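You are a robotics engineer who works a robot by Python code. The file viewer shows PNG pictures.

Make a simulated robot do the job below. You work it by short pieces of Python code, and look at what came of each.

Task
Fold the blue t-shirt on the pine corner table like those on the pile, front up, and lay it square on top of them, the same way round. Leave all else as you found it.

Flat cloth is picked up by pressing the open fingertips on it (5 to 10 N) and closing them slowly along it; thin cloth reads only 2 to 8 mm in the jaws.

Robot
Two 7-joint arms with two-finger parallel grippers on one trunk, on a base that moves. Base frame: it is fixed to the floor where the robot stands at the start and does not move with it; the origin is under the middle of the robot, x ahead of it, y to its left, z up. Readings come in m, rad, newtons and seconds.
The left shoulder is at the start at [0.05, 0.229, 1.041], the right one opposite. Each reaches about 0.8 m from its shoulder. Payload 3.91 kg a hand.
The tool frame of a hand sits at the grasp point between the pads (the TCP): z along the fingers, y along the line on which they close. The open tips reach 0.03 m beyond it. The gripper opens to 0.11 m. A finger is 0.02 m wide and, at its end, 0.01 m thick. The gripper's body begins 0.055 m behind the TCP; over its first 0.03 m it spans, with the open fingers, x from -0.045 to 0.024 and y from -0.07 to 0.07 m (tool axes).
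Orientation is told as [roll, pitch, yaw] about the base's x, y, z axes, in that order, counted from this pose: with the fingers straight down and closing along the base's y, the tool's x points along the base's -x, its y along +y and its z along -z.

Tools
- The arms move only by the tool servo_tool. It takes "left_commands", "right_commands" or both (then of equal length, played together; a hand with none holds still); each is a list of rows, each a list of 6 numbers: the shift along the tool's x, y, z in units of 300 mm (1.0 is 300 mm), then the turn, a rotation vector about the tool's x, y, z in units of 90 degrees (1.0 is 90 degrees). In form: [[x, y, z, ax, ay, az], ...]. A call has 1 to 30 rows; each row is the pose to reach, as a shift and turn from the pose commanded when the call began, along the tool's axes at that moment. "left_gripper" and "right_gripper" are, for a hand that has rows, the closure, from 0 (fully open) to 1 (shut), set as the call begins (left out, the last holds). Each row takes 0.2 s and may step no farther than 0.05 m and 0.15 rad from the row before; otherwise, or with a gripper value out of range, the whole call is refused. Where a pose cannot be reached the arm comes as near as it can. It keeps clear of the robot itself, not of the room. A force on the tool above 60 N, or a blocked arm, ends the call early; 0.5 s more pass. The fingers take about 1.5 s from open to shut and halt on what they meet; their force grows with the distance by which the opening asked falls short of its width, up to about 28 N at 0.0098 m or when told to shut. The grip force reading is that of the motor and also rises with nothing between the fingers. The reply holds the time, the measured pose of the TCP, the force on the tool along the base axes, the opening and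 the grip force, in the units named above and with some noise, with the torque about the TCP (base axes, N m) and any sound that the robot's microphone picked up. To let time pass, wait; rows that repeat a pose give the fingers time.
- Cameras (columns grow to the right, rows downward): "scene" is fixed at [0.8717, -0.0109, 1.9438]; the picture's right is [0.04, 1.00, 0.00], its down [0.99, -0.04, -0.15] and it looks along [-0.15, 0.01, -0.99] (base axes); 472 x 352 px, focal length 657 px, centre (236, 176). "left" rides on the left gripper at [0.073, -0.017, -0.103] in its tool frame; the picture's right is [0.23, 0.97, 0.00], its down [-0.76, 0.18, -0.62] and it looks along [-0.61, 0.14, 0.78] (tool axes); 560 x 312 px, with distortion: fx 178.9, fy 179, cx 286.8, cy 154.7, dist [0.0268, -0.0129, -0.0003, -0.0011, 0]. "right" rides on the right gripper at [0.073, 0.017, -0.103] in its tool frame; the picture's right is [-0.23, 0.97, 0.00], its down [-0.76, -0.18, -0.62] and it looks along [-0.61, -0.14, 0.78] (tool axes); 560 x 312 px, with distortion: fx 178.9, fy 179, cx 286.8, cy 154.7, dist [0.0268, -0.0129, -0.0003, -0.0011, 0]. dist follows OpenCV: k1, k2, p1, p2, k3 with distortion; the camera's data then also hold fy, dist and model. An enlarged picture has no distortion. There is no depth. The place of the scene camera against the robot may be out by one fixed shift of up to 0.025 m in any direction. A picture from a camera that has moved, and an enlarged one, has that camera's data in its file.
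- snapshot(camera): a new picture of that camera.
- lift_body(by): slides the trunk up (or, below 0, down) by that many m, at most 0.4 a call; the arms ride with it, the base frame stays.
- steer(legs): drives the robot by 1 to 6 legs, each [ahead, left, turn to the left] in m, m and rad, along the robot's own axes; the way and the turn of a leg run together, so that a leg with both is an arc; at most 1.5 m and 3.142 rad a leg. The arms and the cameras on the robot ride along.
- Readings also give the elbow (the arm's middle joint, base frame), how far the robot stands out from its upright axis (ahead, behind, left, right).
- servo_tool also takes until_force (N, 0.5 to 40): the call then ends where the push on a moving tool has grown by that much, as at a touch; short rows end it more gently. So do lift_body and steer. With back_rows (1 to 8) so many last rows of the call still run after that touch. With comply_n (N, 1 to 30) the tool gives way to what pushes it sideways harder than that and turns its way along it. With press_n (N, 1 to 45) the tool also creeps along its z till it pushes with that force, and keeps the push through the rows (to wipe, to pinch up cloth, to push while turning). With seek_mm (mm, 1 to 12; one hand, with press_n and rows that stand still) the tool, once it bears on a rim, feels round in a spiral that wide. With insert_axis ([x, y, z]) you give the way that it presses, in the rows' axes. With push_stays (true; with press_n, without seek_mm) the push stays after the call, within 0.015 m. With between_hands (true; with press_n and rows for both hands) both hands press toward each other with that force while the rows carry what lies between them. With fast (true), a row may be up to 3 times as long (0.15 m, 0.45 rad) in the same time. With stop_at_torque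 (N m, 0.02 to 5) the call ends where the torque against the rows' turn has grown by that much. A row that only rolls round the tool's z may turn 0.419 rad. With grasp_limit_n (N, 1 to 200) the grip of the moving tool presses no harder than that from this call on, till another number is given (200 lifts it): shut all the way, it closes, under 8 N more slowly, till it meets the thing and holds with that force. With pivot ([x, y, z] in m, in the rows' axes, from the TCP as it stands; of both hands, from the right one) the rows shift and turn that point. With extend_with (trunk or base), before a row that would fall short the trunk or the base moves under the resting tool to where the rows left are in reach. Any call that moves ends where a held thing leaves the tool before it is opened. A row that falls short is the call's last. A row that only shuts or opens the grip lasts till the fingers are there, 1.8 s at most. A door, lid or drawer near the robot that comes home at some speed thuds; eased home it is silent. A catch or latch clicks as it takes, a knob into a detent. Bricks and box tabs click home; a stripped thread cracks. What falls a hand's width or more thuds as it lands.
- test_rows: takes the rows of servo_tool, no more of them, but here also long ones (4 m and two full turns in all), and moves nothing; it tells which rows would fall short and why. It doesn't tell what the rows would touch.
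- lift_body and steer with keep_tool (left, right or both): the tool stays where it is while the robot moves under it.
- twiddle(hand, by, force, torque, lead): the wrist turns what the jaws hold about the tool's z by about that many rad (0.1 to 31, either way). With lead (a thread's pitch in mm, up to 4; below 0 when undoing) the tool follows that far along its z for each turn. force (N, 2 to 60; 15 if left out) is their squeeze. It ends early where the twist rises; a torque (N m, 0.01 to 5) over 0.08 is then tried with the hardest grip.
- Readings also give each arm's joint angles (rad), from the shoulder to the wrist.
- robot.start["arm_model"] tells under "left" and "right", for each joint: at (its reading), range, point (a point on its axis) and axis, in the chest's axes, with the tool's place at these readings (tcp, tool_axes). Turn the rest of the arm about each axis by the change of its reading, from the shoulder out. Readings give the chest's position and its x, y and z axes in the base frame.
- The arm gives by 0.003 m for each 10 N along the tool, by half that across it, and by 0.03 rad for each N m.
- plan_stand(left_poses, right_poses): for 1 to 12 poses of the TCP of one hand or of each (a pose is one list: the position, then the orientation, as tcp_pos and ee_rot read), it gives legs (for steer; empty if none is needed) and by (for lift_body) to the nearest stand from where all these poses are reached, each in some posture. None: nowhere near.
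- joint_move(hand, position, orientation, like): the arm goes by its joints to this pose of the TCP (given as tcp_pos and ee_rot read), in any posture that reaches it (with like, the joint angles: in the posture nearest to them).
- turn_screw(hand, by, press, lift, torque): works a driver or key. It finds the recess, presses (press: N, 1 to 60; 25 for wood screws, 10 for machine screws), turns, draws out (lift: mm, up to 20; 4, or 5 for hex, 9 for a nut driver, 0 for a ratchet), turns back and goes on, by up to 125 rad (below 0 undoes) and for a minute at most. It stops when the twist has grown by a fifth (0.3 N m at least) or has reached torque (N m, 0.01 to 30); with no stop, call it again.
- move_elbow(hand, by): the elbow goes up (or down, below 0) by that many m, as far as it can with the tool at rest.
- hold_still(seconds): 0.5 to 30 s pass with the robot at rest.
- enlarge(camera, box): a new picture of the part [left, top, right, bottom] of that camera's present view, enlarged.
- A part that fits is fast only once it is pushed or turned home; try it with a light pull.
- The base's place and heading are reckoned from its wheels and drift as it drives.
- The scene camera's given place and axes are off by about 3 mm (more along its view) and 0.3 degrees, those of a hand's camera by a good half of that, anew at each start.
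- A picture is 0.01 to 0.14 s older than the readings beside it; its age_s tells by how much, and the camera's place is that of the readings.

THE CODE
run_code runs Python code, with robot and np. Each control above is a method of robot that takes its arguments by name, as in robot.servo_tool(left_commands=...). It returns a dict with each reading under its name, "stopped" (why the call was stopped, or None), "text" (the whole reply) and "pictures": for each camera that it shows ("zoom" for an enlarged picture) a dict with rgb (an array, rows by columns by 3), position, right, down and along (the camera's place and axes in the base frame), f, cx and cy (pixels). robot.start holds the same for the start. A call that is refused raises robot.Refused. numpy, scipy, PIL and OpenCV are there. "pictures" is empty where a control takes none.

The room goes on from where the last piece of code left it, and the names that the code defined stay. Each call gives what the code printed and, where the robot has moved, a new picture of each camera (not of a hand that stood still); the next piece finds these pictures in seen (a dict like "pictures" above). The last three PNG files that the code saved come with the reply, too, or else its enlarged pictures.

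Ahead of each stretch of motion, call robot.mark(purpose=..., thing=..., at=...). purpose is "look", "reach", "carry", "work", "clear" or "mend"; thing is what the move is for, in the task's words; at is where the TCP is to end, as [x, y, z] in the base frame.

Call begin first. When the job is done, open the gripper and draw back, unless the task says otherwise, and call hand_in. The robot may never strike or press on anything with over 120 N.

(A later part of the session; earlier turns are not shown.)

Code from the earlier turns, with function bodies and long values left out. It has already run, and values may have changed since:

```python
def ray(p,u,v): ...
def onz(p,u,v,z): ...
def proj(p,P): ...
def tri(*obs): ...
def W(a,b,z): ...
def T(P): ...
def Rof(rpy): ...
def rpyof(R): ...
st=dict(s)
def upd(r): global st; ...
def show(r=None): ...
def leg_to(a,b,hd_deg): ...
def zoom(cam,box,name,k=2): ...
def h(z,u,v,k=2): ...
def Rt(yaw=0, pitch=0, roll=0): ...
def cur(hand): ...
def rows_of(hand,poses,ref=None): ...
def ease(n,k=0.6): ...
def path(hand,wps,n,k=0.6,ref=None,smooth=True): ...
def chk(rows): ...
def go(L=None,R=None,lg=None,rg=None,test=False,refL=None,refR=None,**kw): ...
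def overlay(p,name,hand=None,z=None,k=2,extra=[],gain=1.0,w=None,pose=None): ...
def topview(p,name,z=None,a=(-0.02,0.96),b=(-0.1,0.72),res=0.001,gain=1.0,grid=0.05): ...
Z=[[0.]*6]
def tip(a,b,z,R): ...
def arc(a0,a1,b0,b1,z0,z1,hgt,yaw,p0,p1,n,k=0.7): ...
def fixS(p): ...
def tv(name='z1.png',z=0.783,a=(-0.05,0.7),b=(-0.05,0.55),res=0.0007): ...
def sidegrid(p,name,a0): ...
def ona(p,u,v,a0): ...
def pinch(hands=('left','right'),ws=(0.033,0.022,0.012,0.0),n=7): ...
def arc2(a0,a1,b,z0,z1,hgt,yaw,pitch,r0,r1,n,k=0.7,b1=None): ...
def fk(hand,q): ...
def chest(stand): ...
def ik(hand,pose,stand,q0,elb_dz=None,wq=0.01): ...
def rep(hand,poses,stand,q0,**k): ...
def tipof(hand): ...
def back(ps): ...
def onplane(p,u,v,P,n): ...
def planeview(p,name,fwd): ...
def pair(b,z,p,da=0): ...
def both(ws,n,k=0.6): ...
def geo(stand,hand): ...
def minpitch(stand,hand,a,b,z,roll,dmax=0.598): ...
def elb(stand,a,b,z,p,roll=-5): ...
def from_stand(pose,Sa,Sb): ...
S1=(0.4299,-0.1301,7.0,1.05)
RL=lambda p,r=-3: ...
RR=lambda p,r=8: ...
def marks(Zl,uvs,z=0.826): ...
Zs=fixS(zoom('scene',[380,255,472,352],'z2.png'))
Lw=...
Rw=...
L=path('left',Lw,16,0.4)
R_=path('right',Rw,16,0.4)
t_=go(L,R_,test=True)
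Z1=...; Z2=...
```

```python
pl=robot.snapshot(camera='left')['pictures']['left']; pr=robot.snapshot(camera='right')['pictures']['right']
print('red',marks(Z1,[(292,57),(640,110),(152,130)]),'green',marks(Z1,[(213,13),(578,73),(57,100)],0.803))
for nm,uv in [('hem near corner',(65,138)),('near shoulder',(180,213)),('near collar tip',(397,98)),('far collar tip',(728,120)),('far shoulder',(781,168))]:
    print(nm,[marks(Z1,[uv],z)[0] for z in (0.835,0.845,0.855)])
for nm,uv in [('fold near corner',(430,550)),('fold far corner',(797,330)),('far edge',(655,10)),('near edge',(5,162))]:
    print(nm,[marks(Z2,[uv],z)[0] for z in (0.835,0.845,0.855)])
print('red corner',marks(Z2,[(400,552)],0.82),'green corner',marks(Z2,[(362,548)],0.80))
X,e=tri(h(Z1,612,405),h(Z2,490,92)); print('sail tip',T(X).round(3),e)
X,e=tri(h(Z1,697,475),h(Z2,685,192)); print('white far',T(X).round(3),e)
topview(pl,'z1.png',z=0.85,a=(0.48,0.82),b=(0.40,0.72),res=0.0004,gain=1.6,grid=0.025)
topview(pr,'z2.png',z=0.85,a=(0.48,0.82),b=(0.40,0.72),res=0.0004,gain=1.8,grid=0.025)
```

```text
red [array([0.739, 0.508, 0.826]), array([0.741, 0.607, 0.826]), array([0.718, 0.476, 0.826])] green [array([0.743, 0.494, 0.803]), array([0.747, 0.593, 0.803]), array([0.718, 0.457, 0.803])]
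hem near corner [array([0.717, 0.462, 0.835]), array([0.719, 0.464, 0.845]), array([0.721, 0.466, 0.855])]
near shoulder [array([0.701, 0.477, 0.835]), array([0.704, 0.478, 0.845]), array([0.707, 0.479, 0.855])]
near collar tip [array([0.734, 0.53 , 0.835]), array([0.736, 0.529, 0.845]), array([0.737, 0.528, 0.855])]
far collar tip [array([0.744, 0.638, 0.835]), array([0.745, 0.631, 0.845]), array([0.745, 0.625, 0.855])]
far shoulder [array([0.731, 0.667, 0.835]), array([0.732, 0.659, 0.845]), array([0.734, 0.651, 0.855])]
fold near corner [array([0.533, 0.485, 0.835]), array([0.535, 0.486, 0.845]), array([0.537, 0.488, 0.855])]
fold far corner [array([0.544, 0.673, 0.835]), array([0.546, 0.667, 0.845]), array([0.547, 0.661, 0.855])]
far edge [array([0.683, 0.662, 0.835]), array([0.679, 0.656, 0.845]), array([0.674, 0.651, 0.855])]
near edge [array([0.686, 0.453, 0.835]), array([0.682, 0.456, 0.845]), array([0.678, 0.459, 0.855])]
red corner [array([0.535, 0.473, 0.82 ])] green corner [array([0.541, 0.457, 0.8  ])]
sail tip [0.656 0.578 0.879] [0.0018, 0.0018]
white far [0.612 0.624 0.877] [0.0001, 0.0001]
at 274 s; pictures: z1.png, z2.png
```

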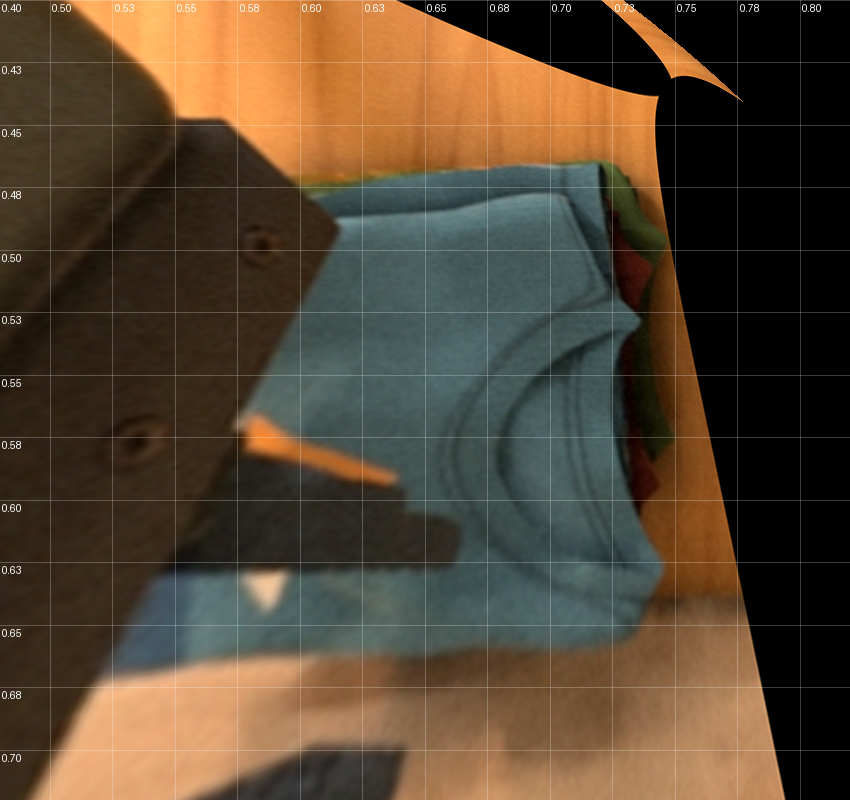

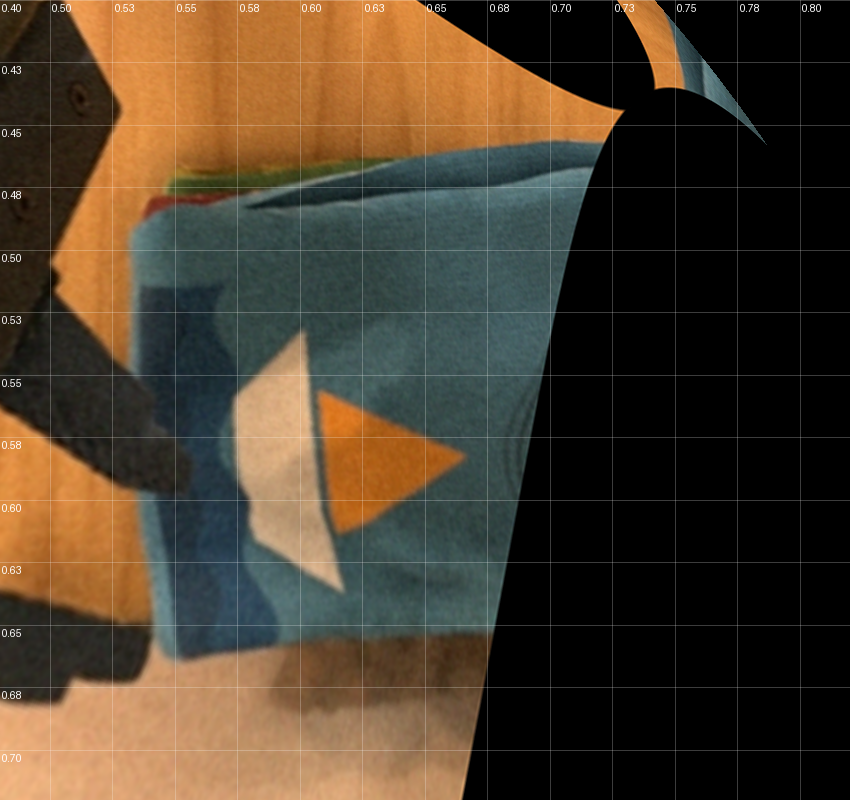

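```python
ZA1,ZA2=Z1,Z2
Lw=[tip(0.692,0.52,0.945,RL(15,0)),tip(0.688,0.405,0.925,RL(-8,-2))]
Rw=[tip(0.552,0.51,0.948,RR(15,14)),tip(0.548,0.385,0.925,RR(-8,9))]
q=rep('left',Lw,S1,st['left_joint angles'])
L=path('left',Lw,12,0.7); R_=path('right',Rw,12,0.7)
t_=go(L,R_,test=True)
if 'every row' in t_['text']:
    robot.mark(purpose='clear',thing='blue t-shirt on the pile',at=[float(x) for x in Lw[-1][0]])
    r=go(L,R_,lg=0.11,rg=0.11); show(); print(tipof('left'),tipof('right'))
    tv('z1.png',z=0.84,a=(0.45,0.82),b=(0.25,0.6),res=0.0005)
    Z1=zoom('left',[250,30,520,230],'z2.png'); Z2=zoom('right',[250,0,520,200],'z3.png')
```

```text
l [0.692 0.512 0.974] err 0.0 0.0 q [ 1.65  0.28 -1.28  0.75  1.3  -1.59 -1.25] elb [0.768 0.183 1.08 ] wr [0.692 0.463 1.158]
l [0.689 0.409 0.955] err 0.0 0.0 q [ 1.6   0.42 -1.27  1.01  1.52 -1.96 -1.08] elb [0.806 0.167 1.063] wr [0.696 0.436 1.143]
[(0.0199, 0.083), (0.022, 0.085)]
every row is in reach
t=277.2 stopped=None
left: T=[0.688  0.4093 0.9543] rot=[-0.14, -0.035, -1.344] F=[-0.2, 0.3, -0.2] w=0.1099 g=0.0 q=[1.655, 0.424, -1.4, 1.018, 1.627, -1.894, -1.08] elb=[0.8092 0.1648 1.0791]
right: T=[0.5435 0.3893 0.9544] rot=[-0.14, 0.153, -1.344] F=[0.0, -0.7, -0.2] w=0.1095 g=0.0 q=[1.831, 0.0, -1.745, 0.925, -1.061, 1.531, -0.548] elb=[0.2668 0.2461 1.128 ]
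base [ 0.4299 -0.1301] hd=7.0 chest z=1.0521 out=[0.65, 0.3, 0.41, 0.3]
[0.687  0.4051 0.9246] [0.548  0.3851 0.925 ]
at 277 s; pictures: scene, right, left, z1.png, z2.png, z3.png
```

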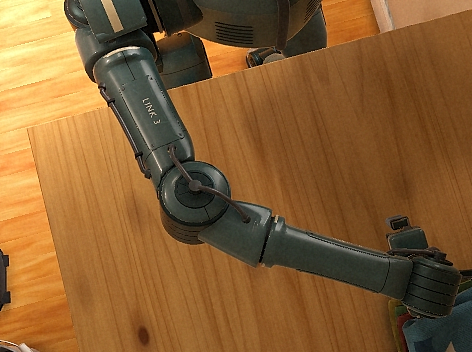

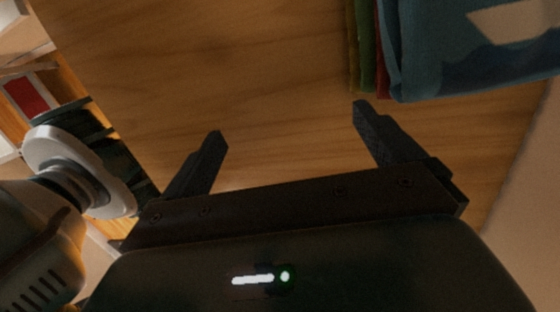

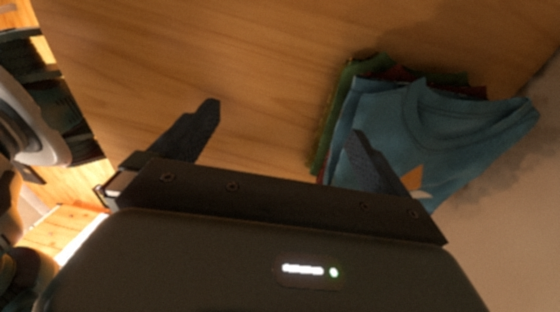

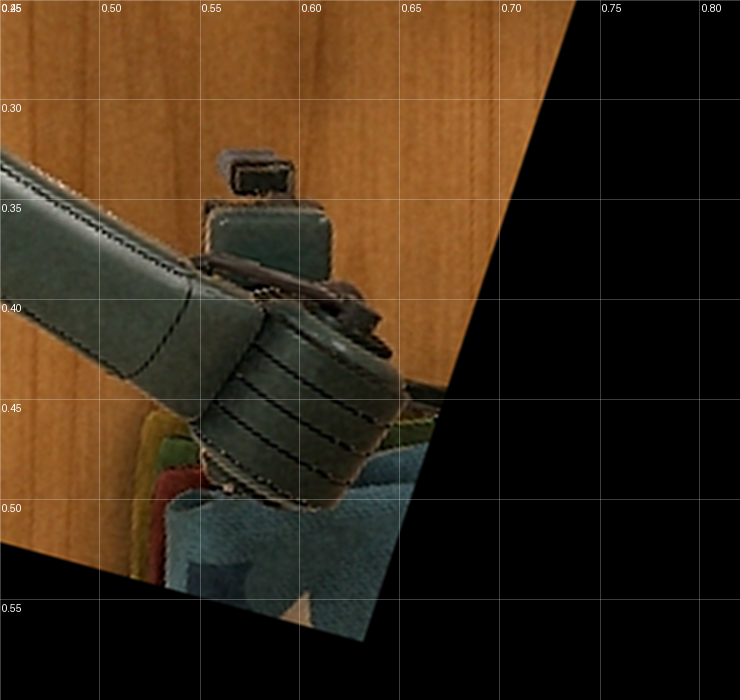

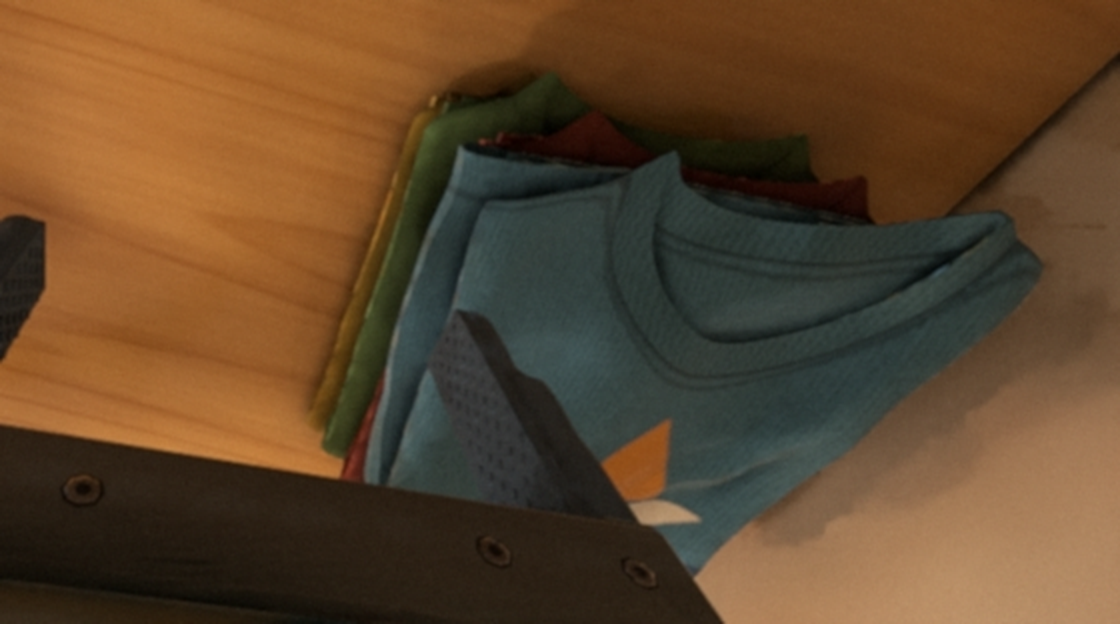

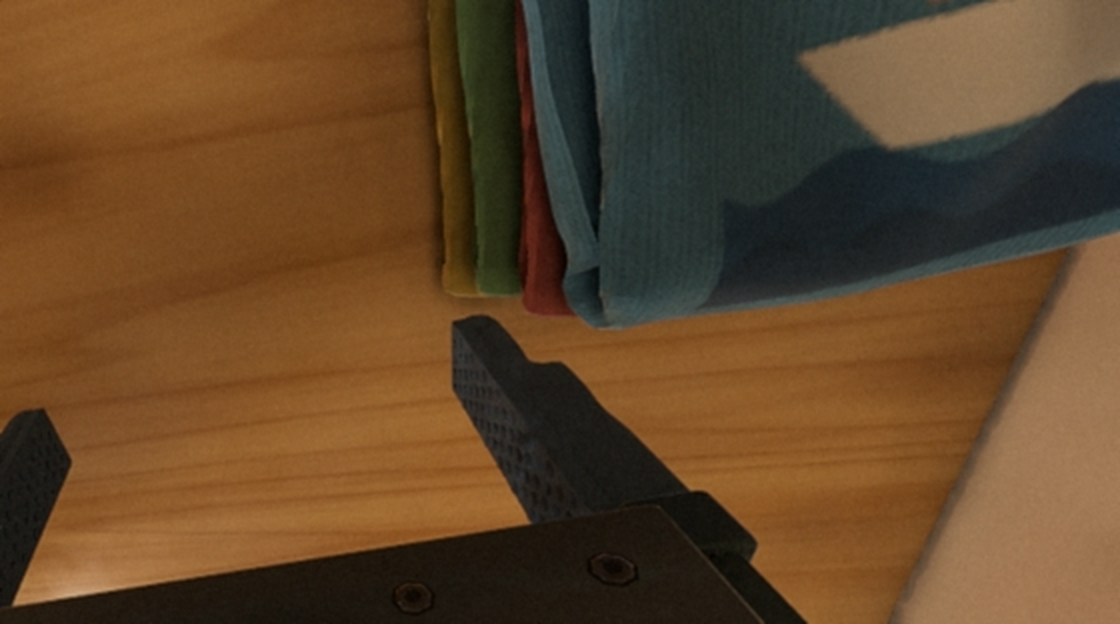

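```python
for nm,a,b in [('hem near corner',(65,138),(462,145)),('near shoulder',(180,213),(485,202)),('near collar tip',(397,98),(675,151)),('far collar tip',(728,120),(1005,212)),('far shoulder',(781,168),(1042,265)),('white far',(697,475),(701,519)),('red near tip',(292,57),(594,111)),('red far tip',(640,110),(865,177)),('red shoulder',(152,130),(480,141)),('green near tip',(213,13),(551,72)),('green far tip',(578,73),(807,136))]:
    X,e=tri(h(ZA1,*a),h(Z1,*b)); print('L',nm,T(X).round(3),e)
for nm,a,b in [('white near',(449,333),(799,57)),('white bottom',(558,375),(892,150)),('wave corner',(455,437),(723,200)),('wave bottom',(500,513),(705,305)),('fold near corner',(440,552),(600,328)),('red corner',(400,552),(527,312)),('green corner',(362,548),(478,293))]:
    X,e=tri(h(ZA2,*a),h(Z2,*b)); print('R',nm,T(X).round(3),e)
X,e=tri(h(ZA2,490,92),h(Z1,670,420)); print('sail tip',T(X).round(3),e)
Zs=fixS(zoom('scene',[380,280,472,352],'z1.png'))
```

```text
L hem near corner [0.718 0.463 0.838] [0.0007, 0.0007]
L near shoulder [0.704 0.478 0.843] [0.0001, 0.0001]
L near collar tip [0.735 0.529 0.84 ] [0.0002, 0.0002]
L far collar tip [0.746 0.627 0.851] [0.0005, 0.0005]
L far shoulder [0.734 0.655 0.85 ] [0.001, 0.001]
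L white far [0.598 0.636 0.86 ] [0.0006, 0.0006]
L red near tip [0.737 0.509 0.814] [0.0003, 0.0003]
L red far tip [0.741 0.612 0.815] [0.0006, 0.0006]
L red shoulder [0.716 0.475 0.814] [0.0005, 0.0005]
L green near tip [0.743 0.493 0.796] [0.0003, 0.0003]
L green far tip [0.747 0.594 0.799] [0.0003, 0.0003]
R white near [0.599 0.531 0.865] [0.0015, 0.0015]
R white bottom [0.572 0.556 0.868] [0.0014, 0.0014]
R wave corner [0.569 0.516 0.873] [0.0015, 0.0015]
R wave bottom [0.54  0.516 0.875] [0.0013, 0.0013]
R fold near corner [0.535 0.492 0.864] [0.0021, 0.0021]
R red corner [0.536 0.476 0.837] [0.0023, 0.0023]
R green corner [0.541 0.461 0.818] [0.0021, 0.0021]
sail tip [0.655 0.575 0.874] [0.0026, 0.0026]
at 277 s; pictures: z1.png
```

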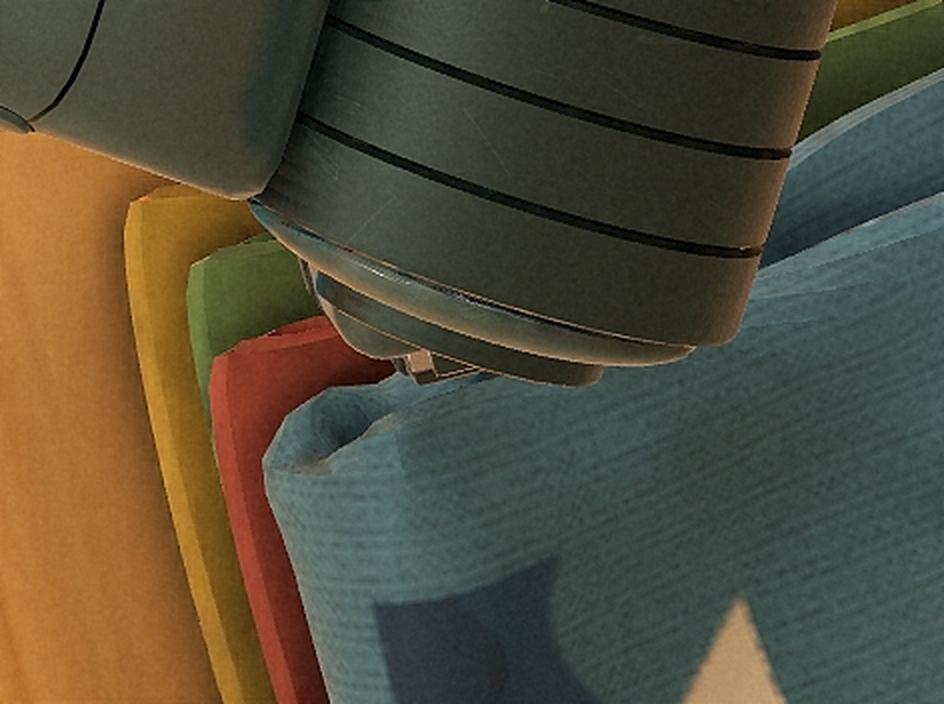

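```python
Lw=[tip(0.691,0.49,0.918,RL(8,-1)),tip(0.693,0.548,0.893,RL(19,0)),tip(0.693,0.553,0.872,RL(20,0))]
Rw=[tip(0.556,0.485,0.922,RR(8,11)),tip(0.564,0.549,0.899,RR(21,13)),tip(0.565,0.555,0.878,RR(22,13))]
L=path('left',Lw,13,0.7); R_=path('right',Rw,13,0.7)
t_=go(L,R_,test=True)
if 'every row' in t_['text']:
    robot.mark(purpose='mend',thing='blue t-shirt and the shifted red one (square them with the pile)',at=[float(x) for x in tip(0.693,0.543,0.85,RL(18,0))[0]])
    r=go(L,R_,lg=0.014,rg=0.014); show()
    L=path('left',[tip(0.693,0.553,0.838,RL(20,0))],7,0); R_=path('right',[tip(0.565,0.555,0.844,RR(22,13))],7,0)
    r=go(L,R_,until_force=2.5); show(); print(tipof('left'),tipof('right'))
    Z1=zoom('left',[0,0,400,190],'z1.png'); Z2=zoom('right',[60,0,420,220],'z2.png')
    Zs=fixS(zoom('scene',[380,255,472,352],'z3.png'))
```

```text
[(0.0189, 0.058), (0.0186, 0.062)]
every row is in reach
t=280.3 stopped=None
left: T=[0.694  0.5427 0.9003] rot=[0.352, -0.002, -1.339] F=[0.1, 0.1, -0.4] w=0.0137 g=0.1 q=[1.576, 0.269, -1.454, 0.703, 1.377, -1.314, -1.253] elb=[0.7644 0.185  1.056 ]
right: T=[0.559  0.5441 0.9042] rot=[0.38, 0.225, -1.339] F=[0.1, -0.2, -0.1] w=0.0133 g=0.0 q=[1.66, -0.26, -1.854, 0.312, -1.337, 1.129, -0.824] elb=[0.3434 0.2299 1.0728]
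base [ 0.4299 -0.1301] hd=7.0 chest z=1.0526 out=[0.74, 0.3, 0.36, 0.3]
t=282.0 stopped=stopped in row 6 (right hand): the force on the tool changed by as much as was asked; the commanded pose now lies on the row's line, as far along as the tool got
left: T=[0.6938 0.5421 0.8823] rot=[0.352, -0.002, -1.339] F=[0.2, 0.0, -0.3] w=0.0137 g=0.0 q=[1.543, 0.272, -1.45, 0.712, 1.361, -1.29, -1.246] elb=[0.7654 0.1854 1.0471]
right: T=[0.5589 0.544  0.8878] rot=[0.384, 0.226, -1.34] F=[0.5, -0.3, 1.6] w=0.0133 g=0.2 q=[1.635, -0.248, -1.864, 0.342, -1.349, 1.094, -0.805] elb=[0.341  0.2315 1.0657]
base [ 0.4299 -0.1301] hd=7.0 chest z=1.0525 out=[0.74, 0.3, 0.36, 0.3]
[0.6938 0.5524 0.8541] [0.5652 0.5553 0.8607]
at 282 s; pictures: scene, right, left, z1.png, z2.png, z3.png
```

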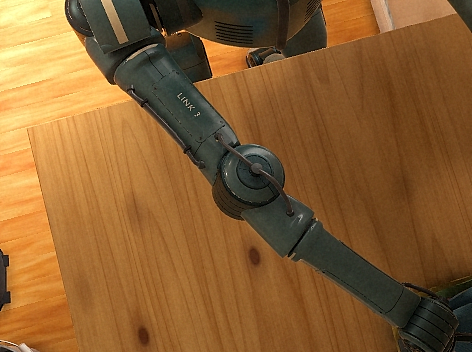

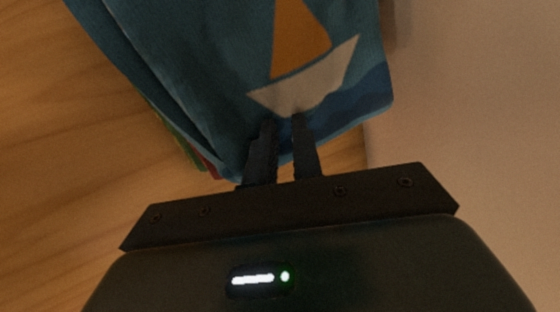

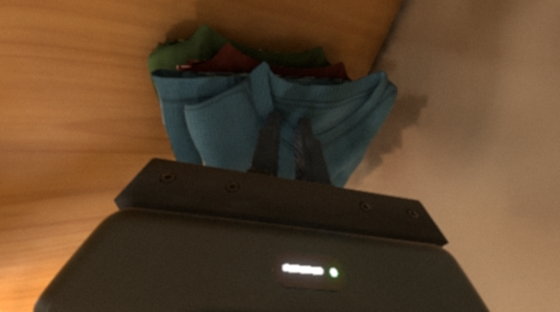

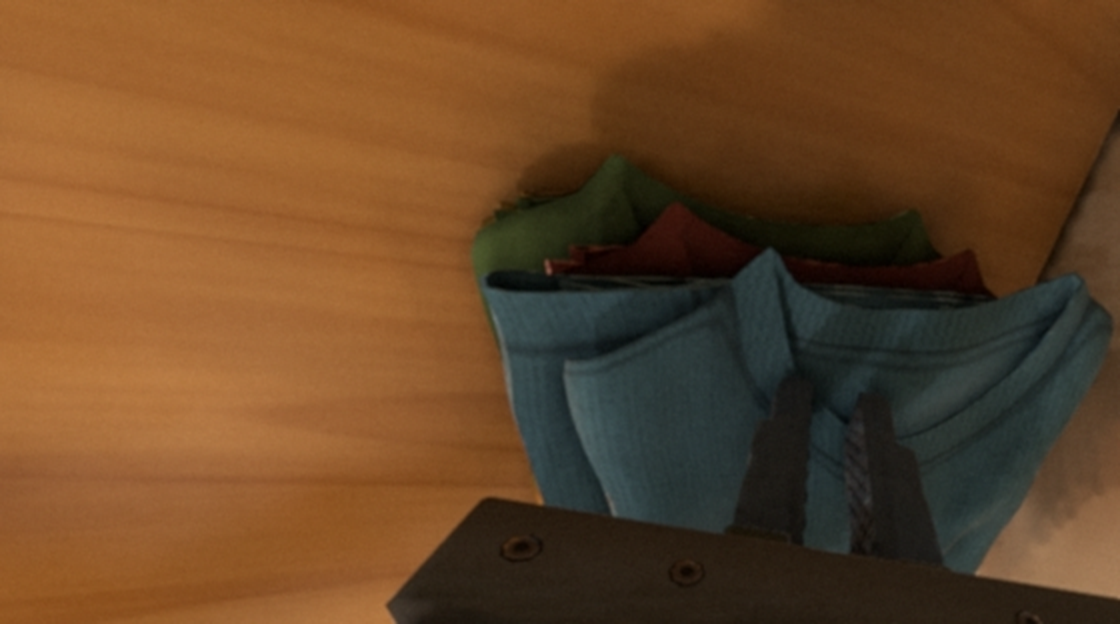

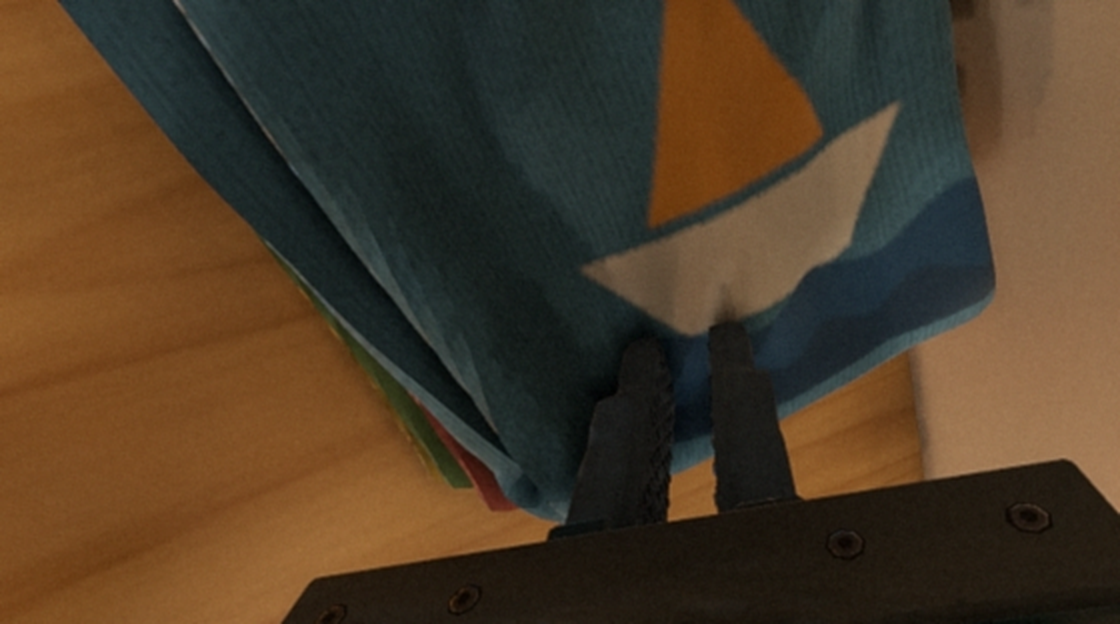

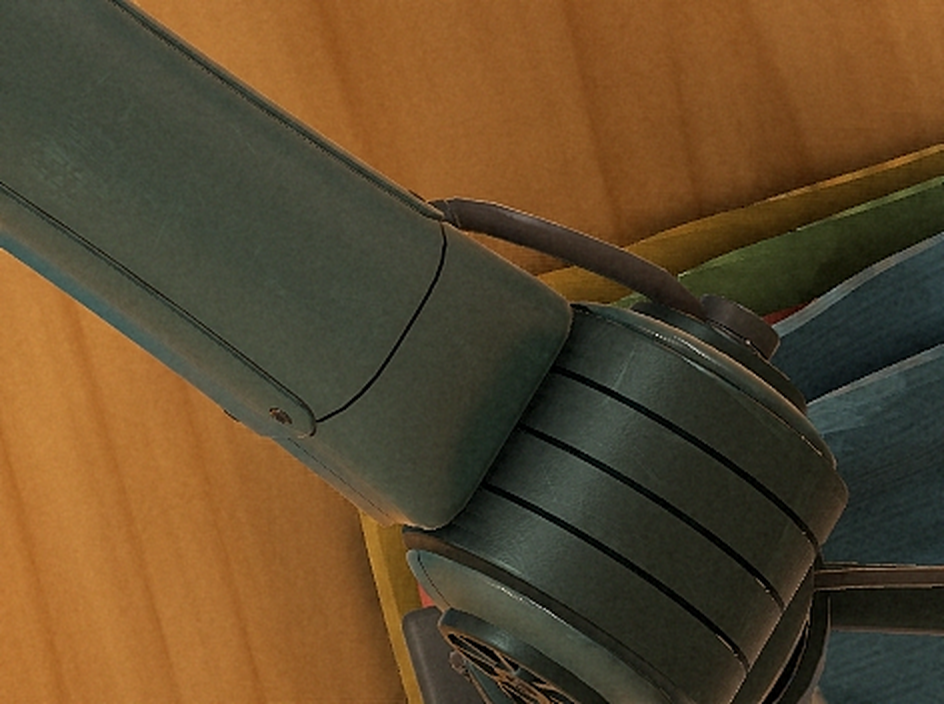

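```python
print('before: red',marks(Z1,[(678,202),(972,250)],0.815),'green',marks(Z1,[(615,154),(915,209)],0.797),'hem',marks(Z1,[(486,277)],0.838),'shoulder',marks(Z1,[(565,363)],0.843),'red corner',marks(Z2,[(493,508)],0.837),'green corner',marks(Z2,[(455,486)],0.818))
r=upd(robot.servo_tool(left_commands=Z*5,right_commands=Z*5,press_n=3)); show(); print(tipof('left'),tipof('right'))
tl,tr=tipof('left'),tipof('right')
L=path('left',[tip(tl[0],tl[1]-0.012,tl[2],RL(19,0))],7,0.6); R_=path('right',[tip(tr[0],tr[1]-0.015,tr[2],RR(21,13))],7,0.6)
r=go(L,R_,press_n=3); show(); print(tipof('left'),tipof('right'))
Z1=zoom('left',[60,0,420,190],'z1.png'); Z2=zoom('right',[60,0,420,220],'z2.png')
Zs=fixS(zoom('scene',[380,255,472,352],'z3.png'))
```

```text
before: red [array([0.737, 0.509, 0.815]), array([0.74 , 0.613, 0.815])] green [array([0.743, 0.493, 0.797]), array([0.747, 0.595, 0.797])] hem [array([0.718, 0.463, 0.838])] shoulder [array([0.699, 0.478, 0.843])] red corner [array([0.537, 0.478, 0.837])] green corner [array([0.543, 0.465, 0.818])]
t=283.1 stopped=None
left: T=[0.6934 0.5435 0.8794] rot=[0.352, -0.004, -1.34] F=[-1.3, 0.4, 2.1] w=0.0137 g=0.2 q=[1.538, 0.262, -1.449, 0.691, 1.36, -1.283, -1.258] elb=[0.763 0.187 1.045]
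right: T=[0.5592 0.544  0.8869] rot=[0.384, 0.226, -1.34] F=[0.7, 0.1, 2.4] w=0.0133 g=0.1 q=[1.634, -0.246, -1.864, 0.342, -1.351, 1.093, -0.803] elb=[0.3399 0.231  1.065 ]
base [ 0.4299 -0.1301] hd=7.0 chest z=1.0526 out=[0.74, 0.3, 0.35, 0.3]
[0.6933 0.5538 0.8512] [0.5654 0.5552 0.8598]
t=285.0 stopped=None
left: T=[0.693  0.5342 0.8786] rot=[0.333, 0.004, -1.34] F=[2.1, 0.2, 3.6] w=0.0129 g=0.1 q=[1.536, 0.295, -1.452, 0.763, 1.353, -1.309, -1.222] elb=[0.7721 0.1829 1.0442]
right: T=[0.5589 0.5316 0.8864] rot=[0.37, 0.229, -1.347] F=[2.5, 0.4, 4.9] w=0.0129 g=0.1 q=[1.669, -0.169, -1.881, 0.529, -1.37, 1.079, -0.686] elb=[0.3184 0.2404 1.076 ]
base [ 0.4299 -0.1301] hd=7.0 chest z=1.0526 out=[0.73, 0.3, 0.36, 0.3]
[0.6931 0.544  0.8502] [0.5652 0.5425 0.8592]
at 285 s; pictures: scene, right, left, z1.png, z2.png, z3.png
```

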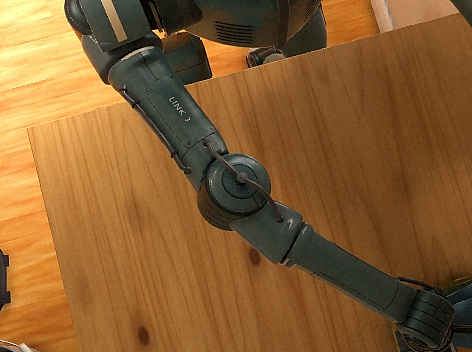

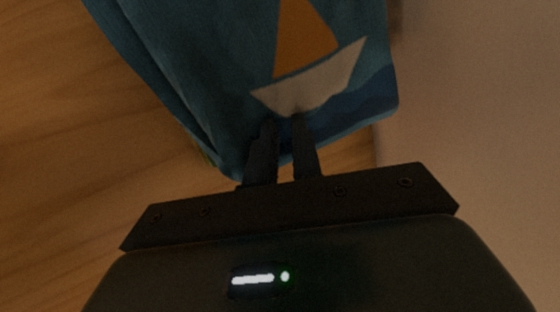

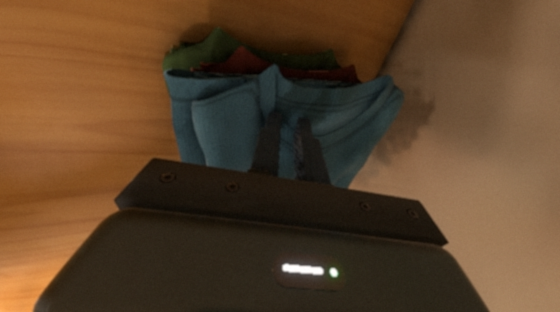

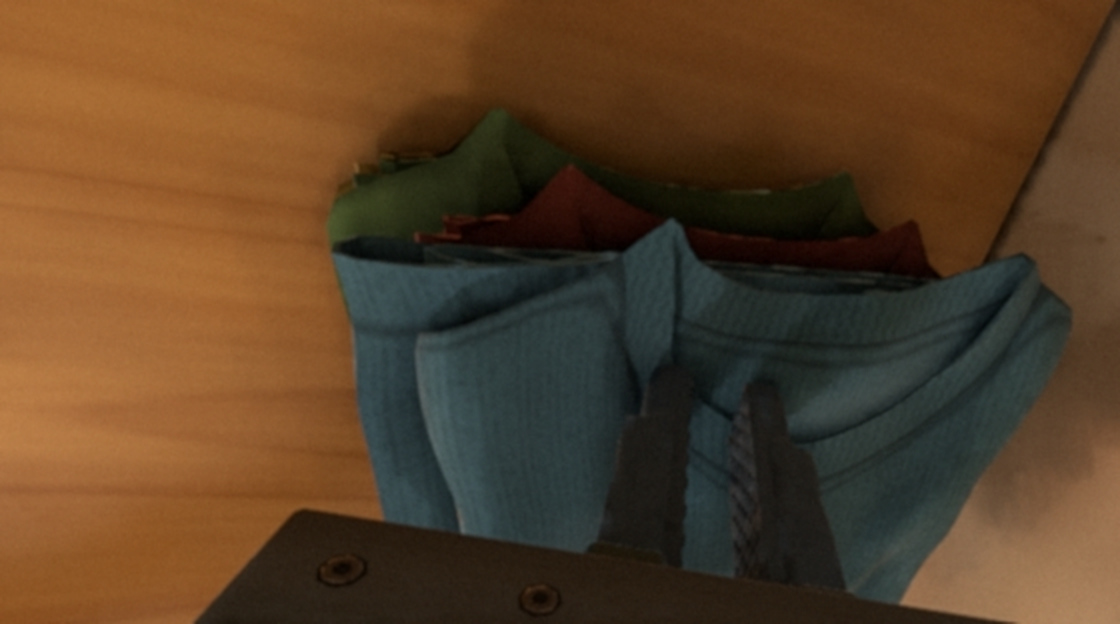

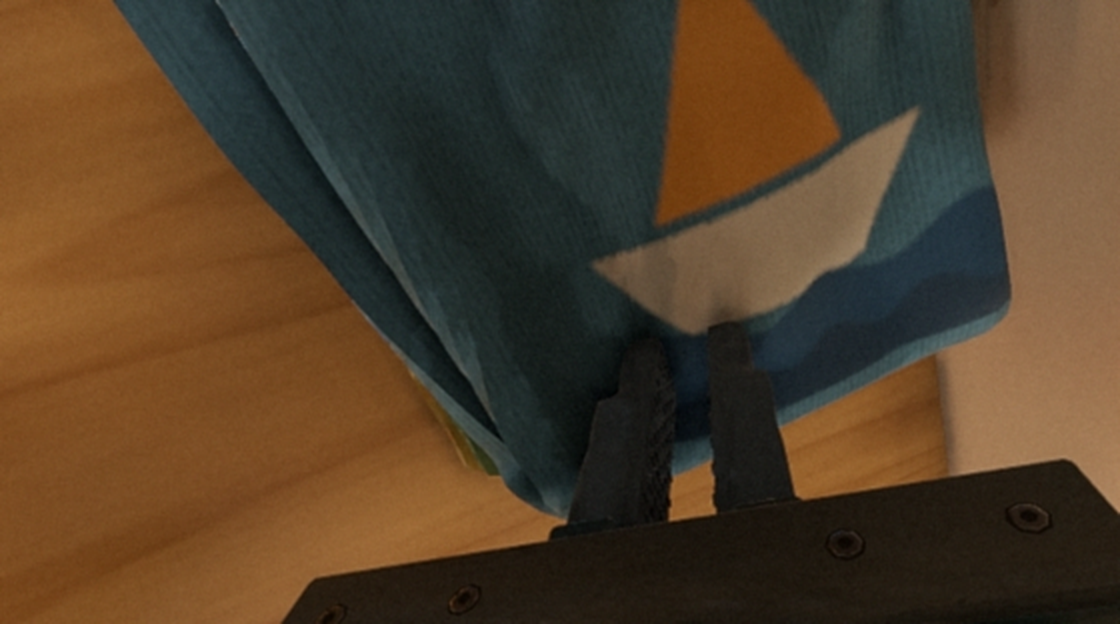

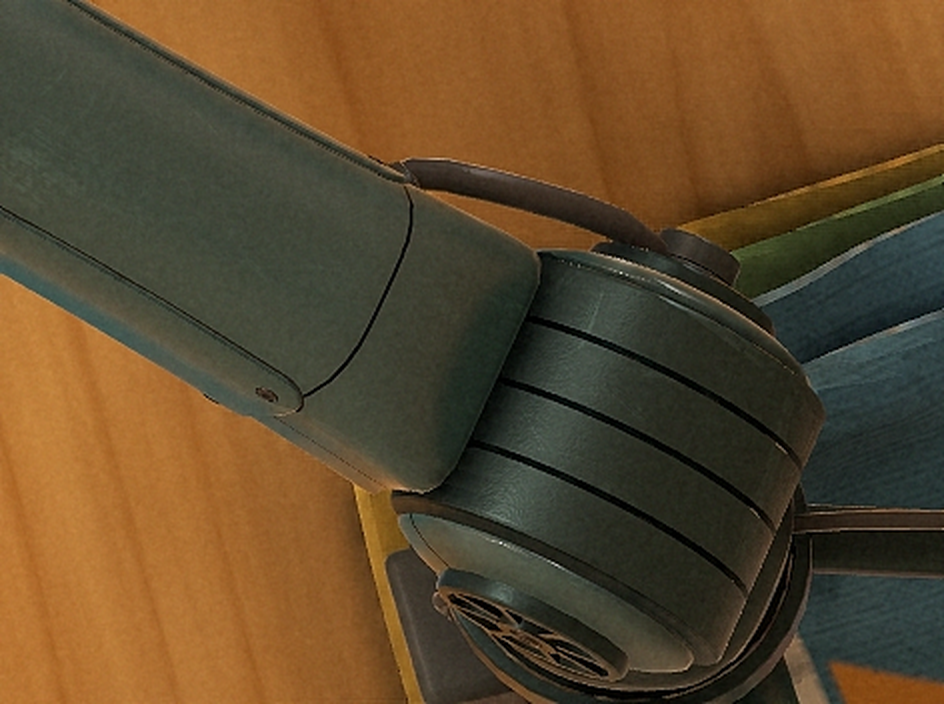

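```python
print('after: red',marks(Z1,[(571,163),(914,221)],0.815),'green',marks(Z1,[(499,108),(848,173)],0.797),'hem',marks(Z1,[(333,246)],0.838),'shoulder',marks(Z1,[(418,337)],0.843),'far shoulder',marks(Z1,[(1072,318)],0.85))
print('fold near',marks(Z2,[(560,515)],0.864),'fold far',marks(Z2,[(1008,310)],0.864))
```

```text
after: red [array([0.738, 0.509, 0.815]), array([0.74 , 0.613, 0.815])] green [array([0.743, 0.494, 0.797]), array([0.747, 0.596, 0.797])] hem [array([0.719, 0.461, 0.838])] shoulder [array([0.703, 0.474, 0.843])] far shoulder [array([0.729, 0.658, 0.85 ])]
fold near [array([0.539, 0.487, 0.864])] fold far [array([0.541, 0.649, 0.864])]
at 285 s; pictures: none, as the robot has not moved
```

```python
tl,tr=tipof('left'),tipof('right')
L=path('left',[tip(tl[0],tl[1]-0.006,tl[2],RL(18,0))],5,0.6); R_=path('right',[tip(tr[0],tr[1]-0.008,tr[2],RR(20,13))],5,0.6)
r=go(L,R_,press_n=3); show()
tl,tr=tipof('left'),tipof('right'); print(tl,tr)
Lw=[tip(tl[0],tl[1]+0.001,0.885,RL(18,0)),tip(0.692,0.515,0.925,RL(13,0))]
Rw=[tip(tr[0],tr[1]+0.001,0.895,RR(20,13)),tip(0.556,0.51,0.932,RR(14,12))]
L=path('left',Lw,8,0.6); R_=path('right',Rw,8,0.6)
robot.mark(purpose='clear',thing='blue t-shirt on the pile',at=[float(x) for x in tip(0.688,0.40,0.925,RL(-8,-2))[0]])
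r=go(L,R_); show()
ZA1=zoom('left',[120,0,480,200],'z1.png'); ZA2=zoom('right',[140,0,500,200],'z2.png')
```

```text
t=286.6 stopped=None
left: T=[0.693  0.5292 0.8782] rot=[0.314, 0.0, -1.34] F=[2.7, 1.1, 5.0] w=0.0129 g=0.1 q=[1.536, 0.3, -1.447, 0.773, 1.36, -1.33, -1.218] elb=[0.7744 0.1824 1.0439]
right: T=[0.5592 0.5235 0.8862] rot=[0.358, 0.225, -1.342] F=[3.5, -0.1, 5.3] w=0.0126 g=0.0 q=[1.681, -0.143, -1.885, 0.597, -1.372, 1.08, -0.654] elb=[0.3104 0.243  1.0802]
base [ 0.4299 -0.1301] hd=7.0 chest z=1.0526 out=[0.73, 0.3, 0.37, 0.3]
[0.693  0.5385 0.8497] [0.5655 0.534  0.8588]
t=288.7 stopped=None
left: T=[0.6929 0.5078 0.9511] rot=[0.229, 0.004, -1.349] F=[-0.2, 0.4, -0.6] w=0.0137 g=0.0 q=[1.651, 0.302, -1.396, 0.778, 1.405, -1.55, -1.237] elb=[0.7745 0.1814 1.08  ]
right: T=[0.5495 0.5033 0.9577] rot=[0.237, 0.211, -1.344] F=[0.3, -0.6, -0.1] w=0.0133 g=0.1 q=[1.792, -0.134, -1.792, 0.562, -1.272, 1.311, -0.731] elb=[0.3077 0.2379 1.115 ]
base [ 0.4299 -0.1301] hd=7.0 chest z=1.0525 out=[0.71, 0.3, 0.37, 0.3]
at 289 s; pictures: scene, right, left, z1.png, z2.png
```

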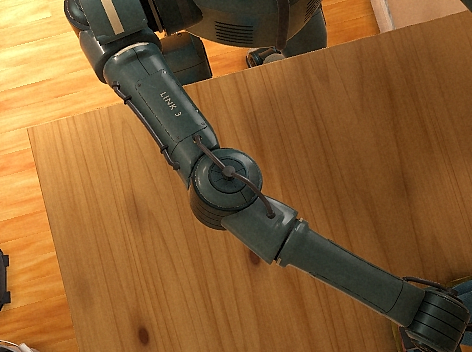

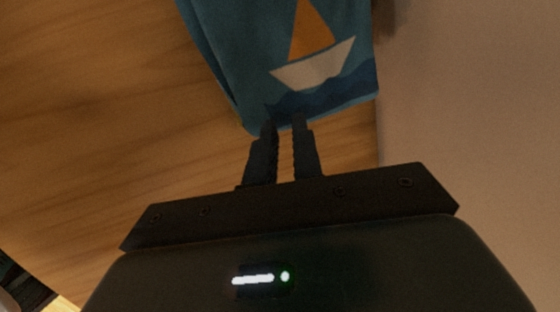

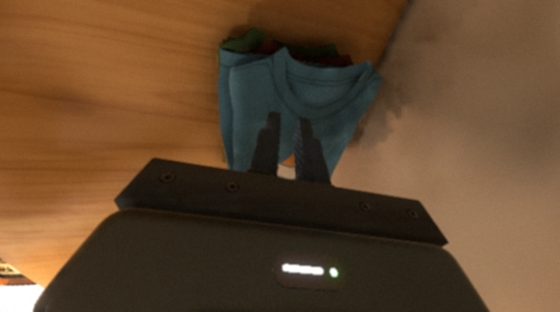

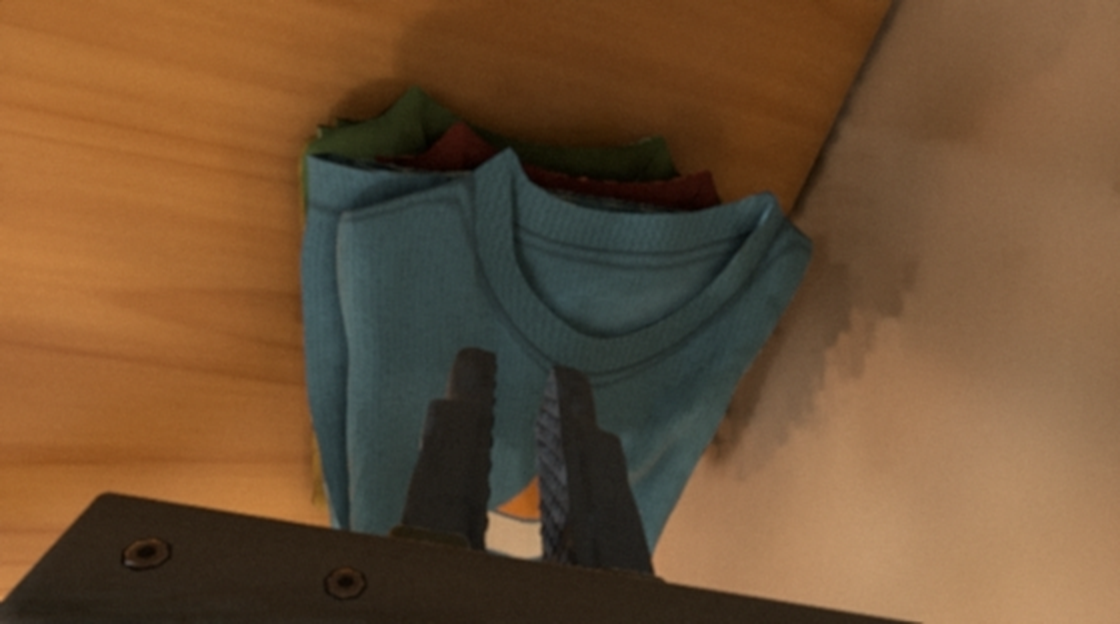

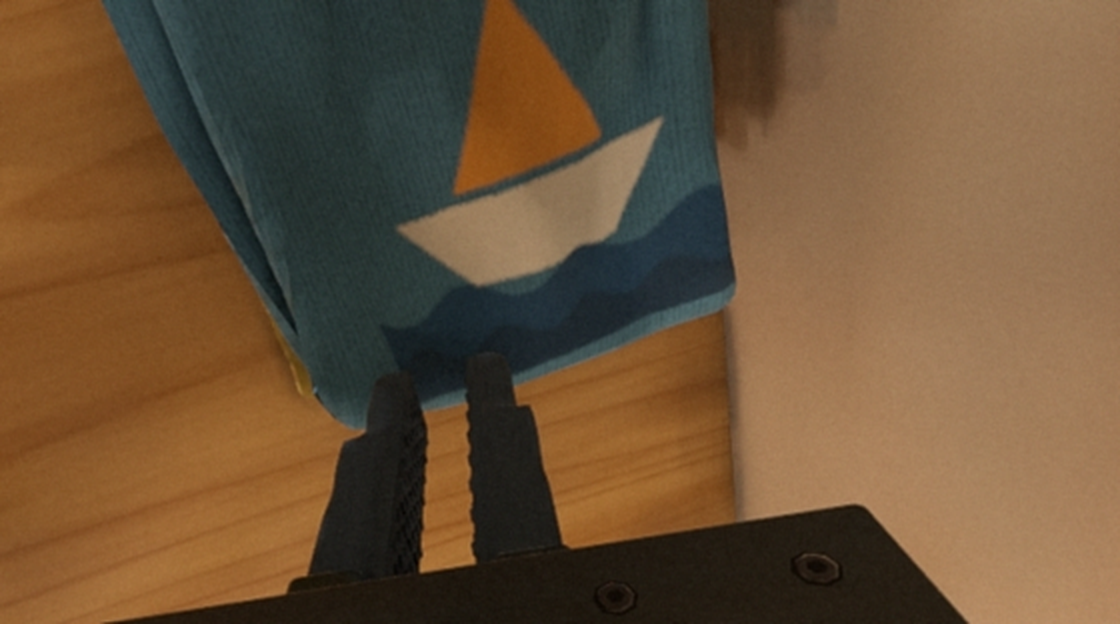

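```python
print('red',marks(ZA1,[(460,121),(710,171)],0.815),'green',marks(ZA1,[(416,87),(664,137)],0.797))
print('hem',marks(ZA1,[(307,155)],0.838),'shoulder',marks(ZA1,[(341,214)],0.843),'far shoulder',marks(ZA1,[(812,243)],0.85),'collar tips',marks(ZA1,[(510,147)],0.84),marks(ZA1,[(770,193)],0.851))
print('fold near',marks(ZA2,[(350,428)],0.864),'fold far',marks(ZA2,[(735,295)],0.864))
Lw=[tip(0.665,0.42,0.935,RL(-2,-1)),tip(0.60,0.335,0.93,RL(-5,-2))]
Rw=[tip(0.50,0.41,0.94,RR(0,8)),tip(0.36,0.29,0.94,RR(0,3))]
q=rep('left',Lw,S1,st['left_joint angles'])
L=path('left',Lw,14,0.7); R_=path('right',Rw,14,0.7)
print(max(ik('left',p,S1,np.array(st['left_joint angles']))[3][3][0] for p in L))
t_=go(L,R_,test=True)
```

```text
red [array([0.738, 0.508, 0.815]), array([0.74 , 0.612, 0.815])] green [array([0.743, 0.494, 0.797]), array([0.747, 0.596, 0.797])]
hem [array([0.722, 0.458, 0.838])] shoulder [array([0.708, 0.469, 0.843])] far shoulder [array([0.728, 0.647, 0.85 ])] collar tips [array([0.737, 0.521, 0.84 ])] [array([0.742, 0.617, 0.851])]
fold near [array([0.537, 0.475, 0.864])] fold far [array([0.539, 0.637, 0.864])]
l [0.666 0.421 0.965] err 0.0 0.0 q [ 1.67  0.4  -1.38  1.06  1.57 -1.84 -1.02] elb [0.802 0.168 1.083] wr [0.669 0.428 1.155]
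l [0.601 0.338 0.96 ] err 0.0 0.0 q [ 1.64  0.48 -1.35  1.49  1.7  -1.85 -0.65] elb [0.822 0.158 1.073] wr [0.608 0.354 1.149]
0.8238754862446311
[(0.019, 0.054), (0.0284, 0.058)]
every row is in reach
at 289 s; pictures: scene
```

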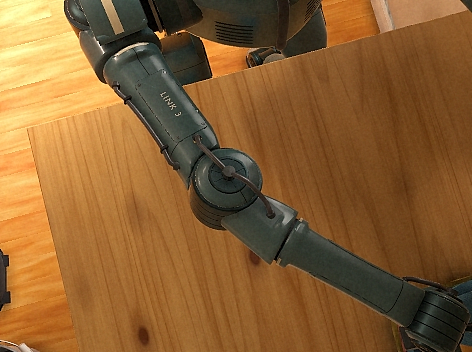

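```python
robot.mark(purpose='clear',thing='blue t-shirt on the pile',at=[float(x) for x in Lw[-1][0]])
r=go(L,R_,lg=0.11,rg=0.11); show()
Zs=fixS(zoom('scene',[360,240,472,352],'z1.png'))
Z1=zoom('left',[300,0,560,220],'z2.png')
```

```text
t=291.9 stopped=None
left: T=[0.6004 0.3376 0.9614] rot=[-0.093, -0.039, -1.341] F=[-0.1, 0.2, -0.4] w=0.1099 g=0.1 q=[1.676, 0.478, -1.412, 1.484, 1.745, -1.812, -0.654] elb=[0.8234 0.1566 1.0851]
right: T=[0.3585 0.2904 0.9706] rot=[0.0, 0.056, -1.342] F=[0.5, -0.2, 0.0] w=0.1099 g=0.0 q=[2.054, 0.674, -1.799, 1.92, -1.178, 1.47, -0.25] elb=[0.061  0.1989 1.167 ]
base [ 0.4299 -0.1301] hd=7.0 chest z=1.0526 out=[0.56, 0.3, 0.42, 0.47]
at 292 s; pictures: scene, right, left, z1.png, z2.png
```

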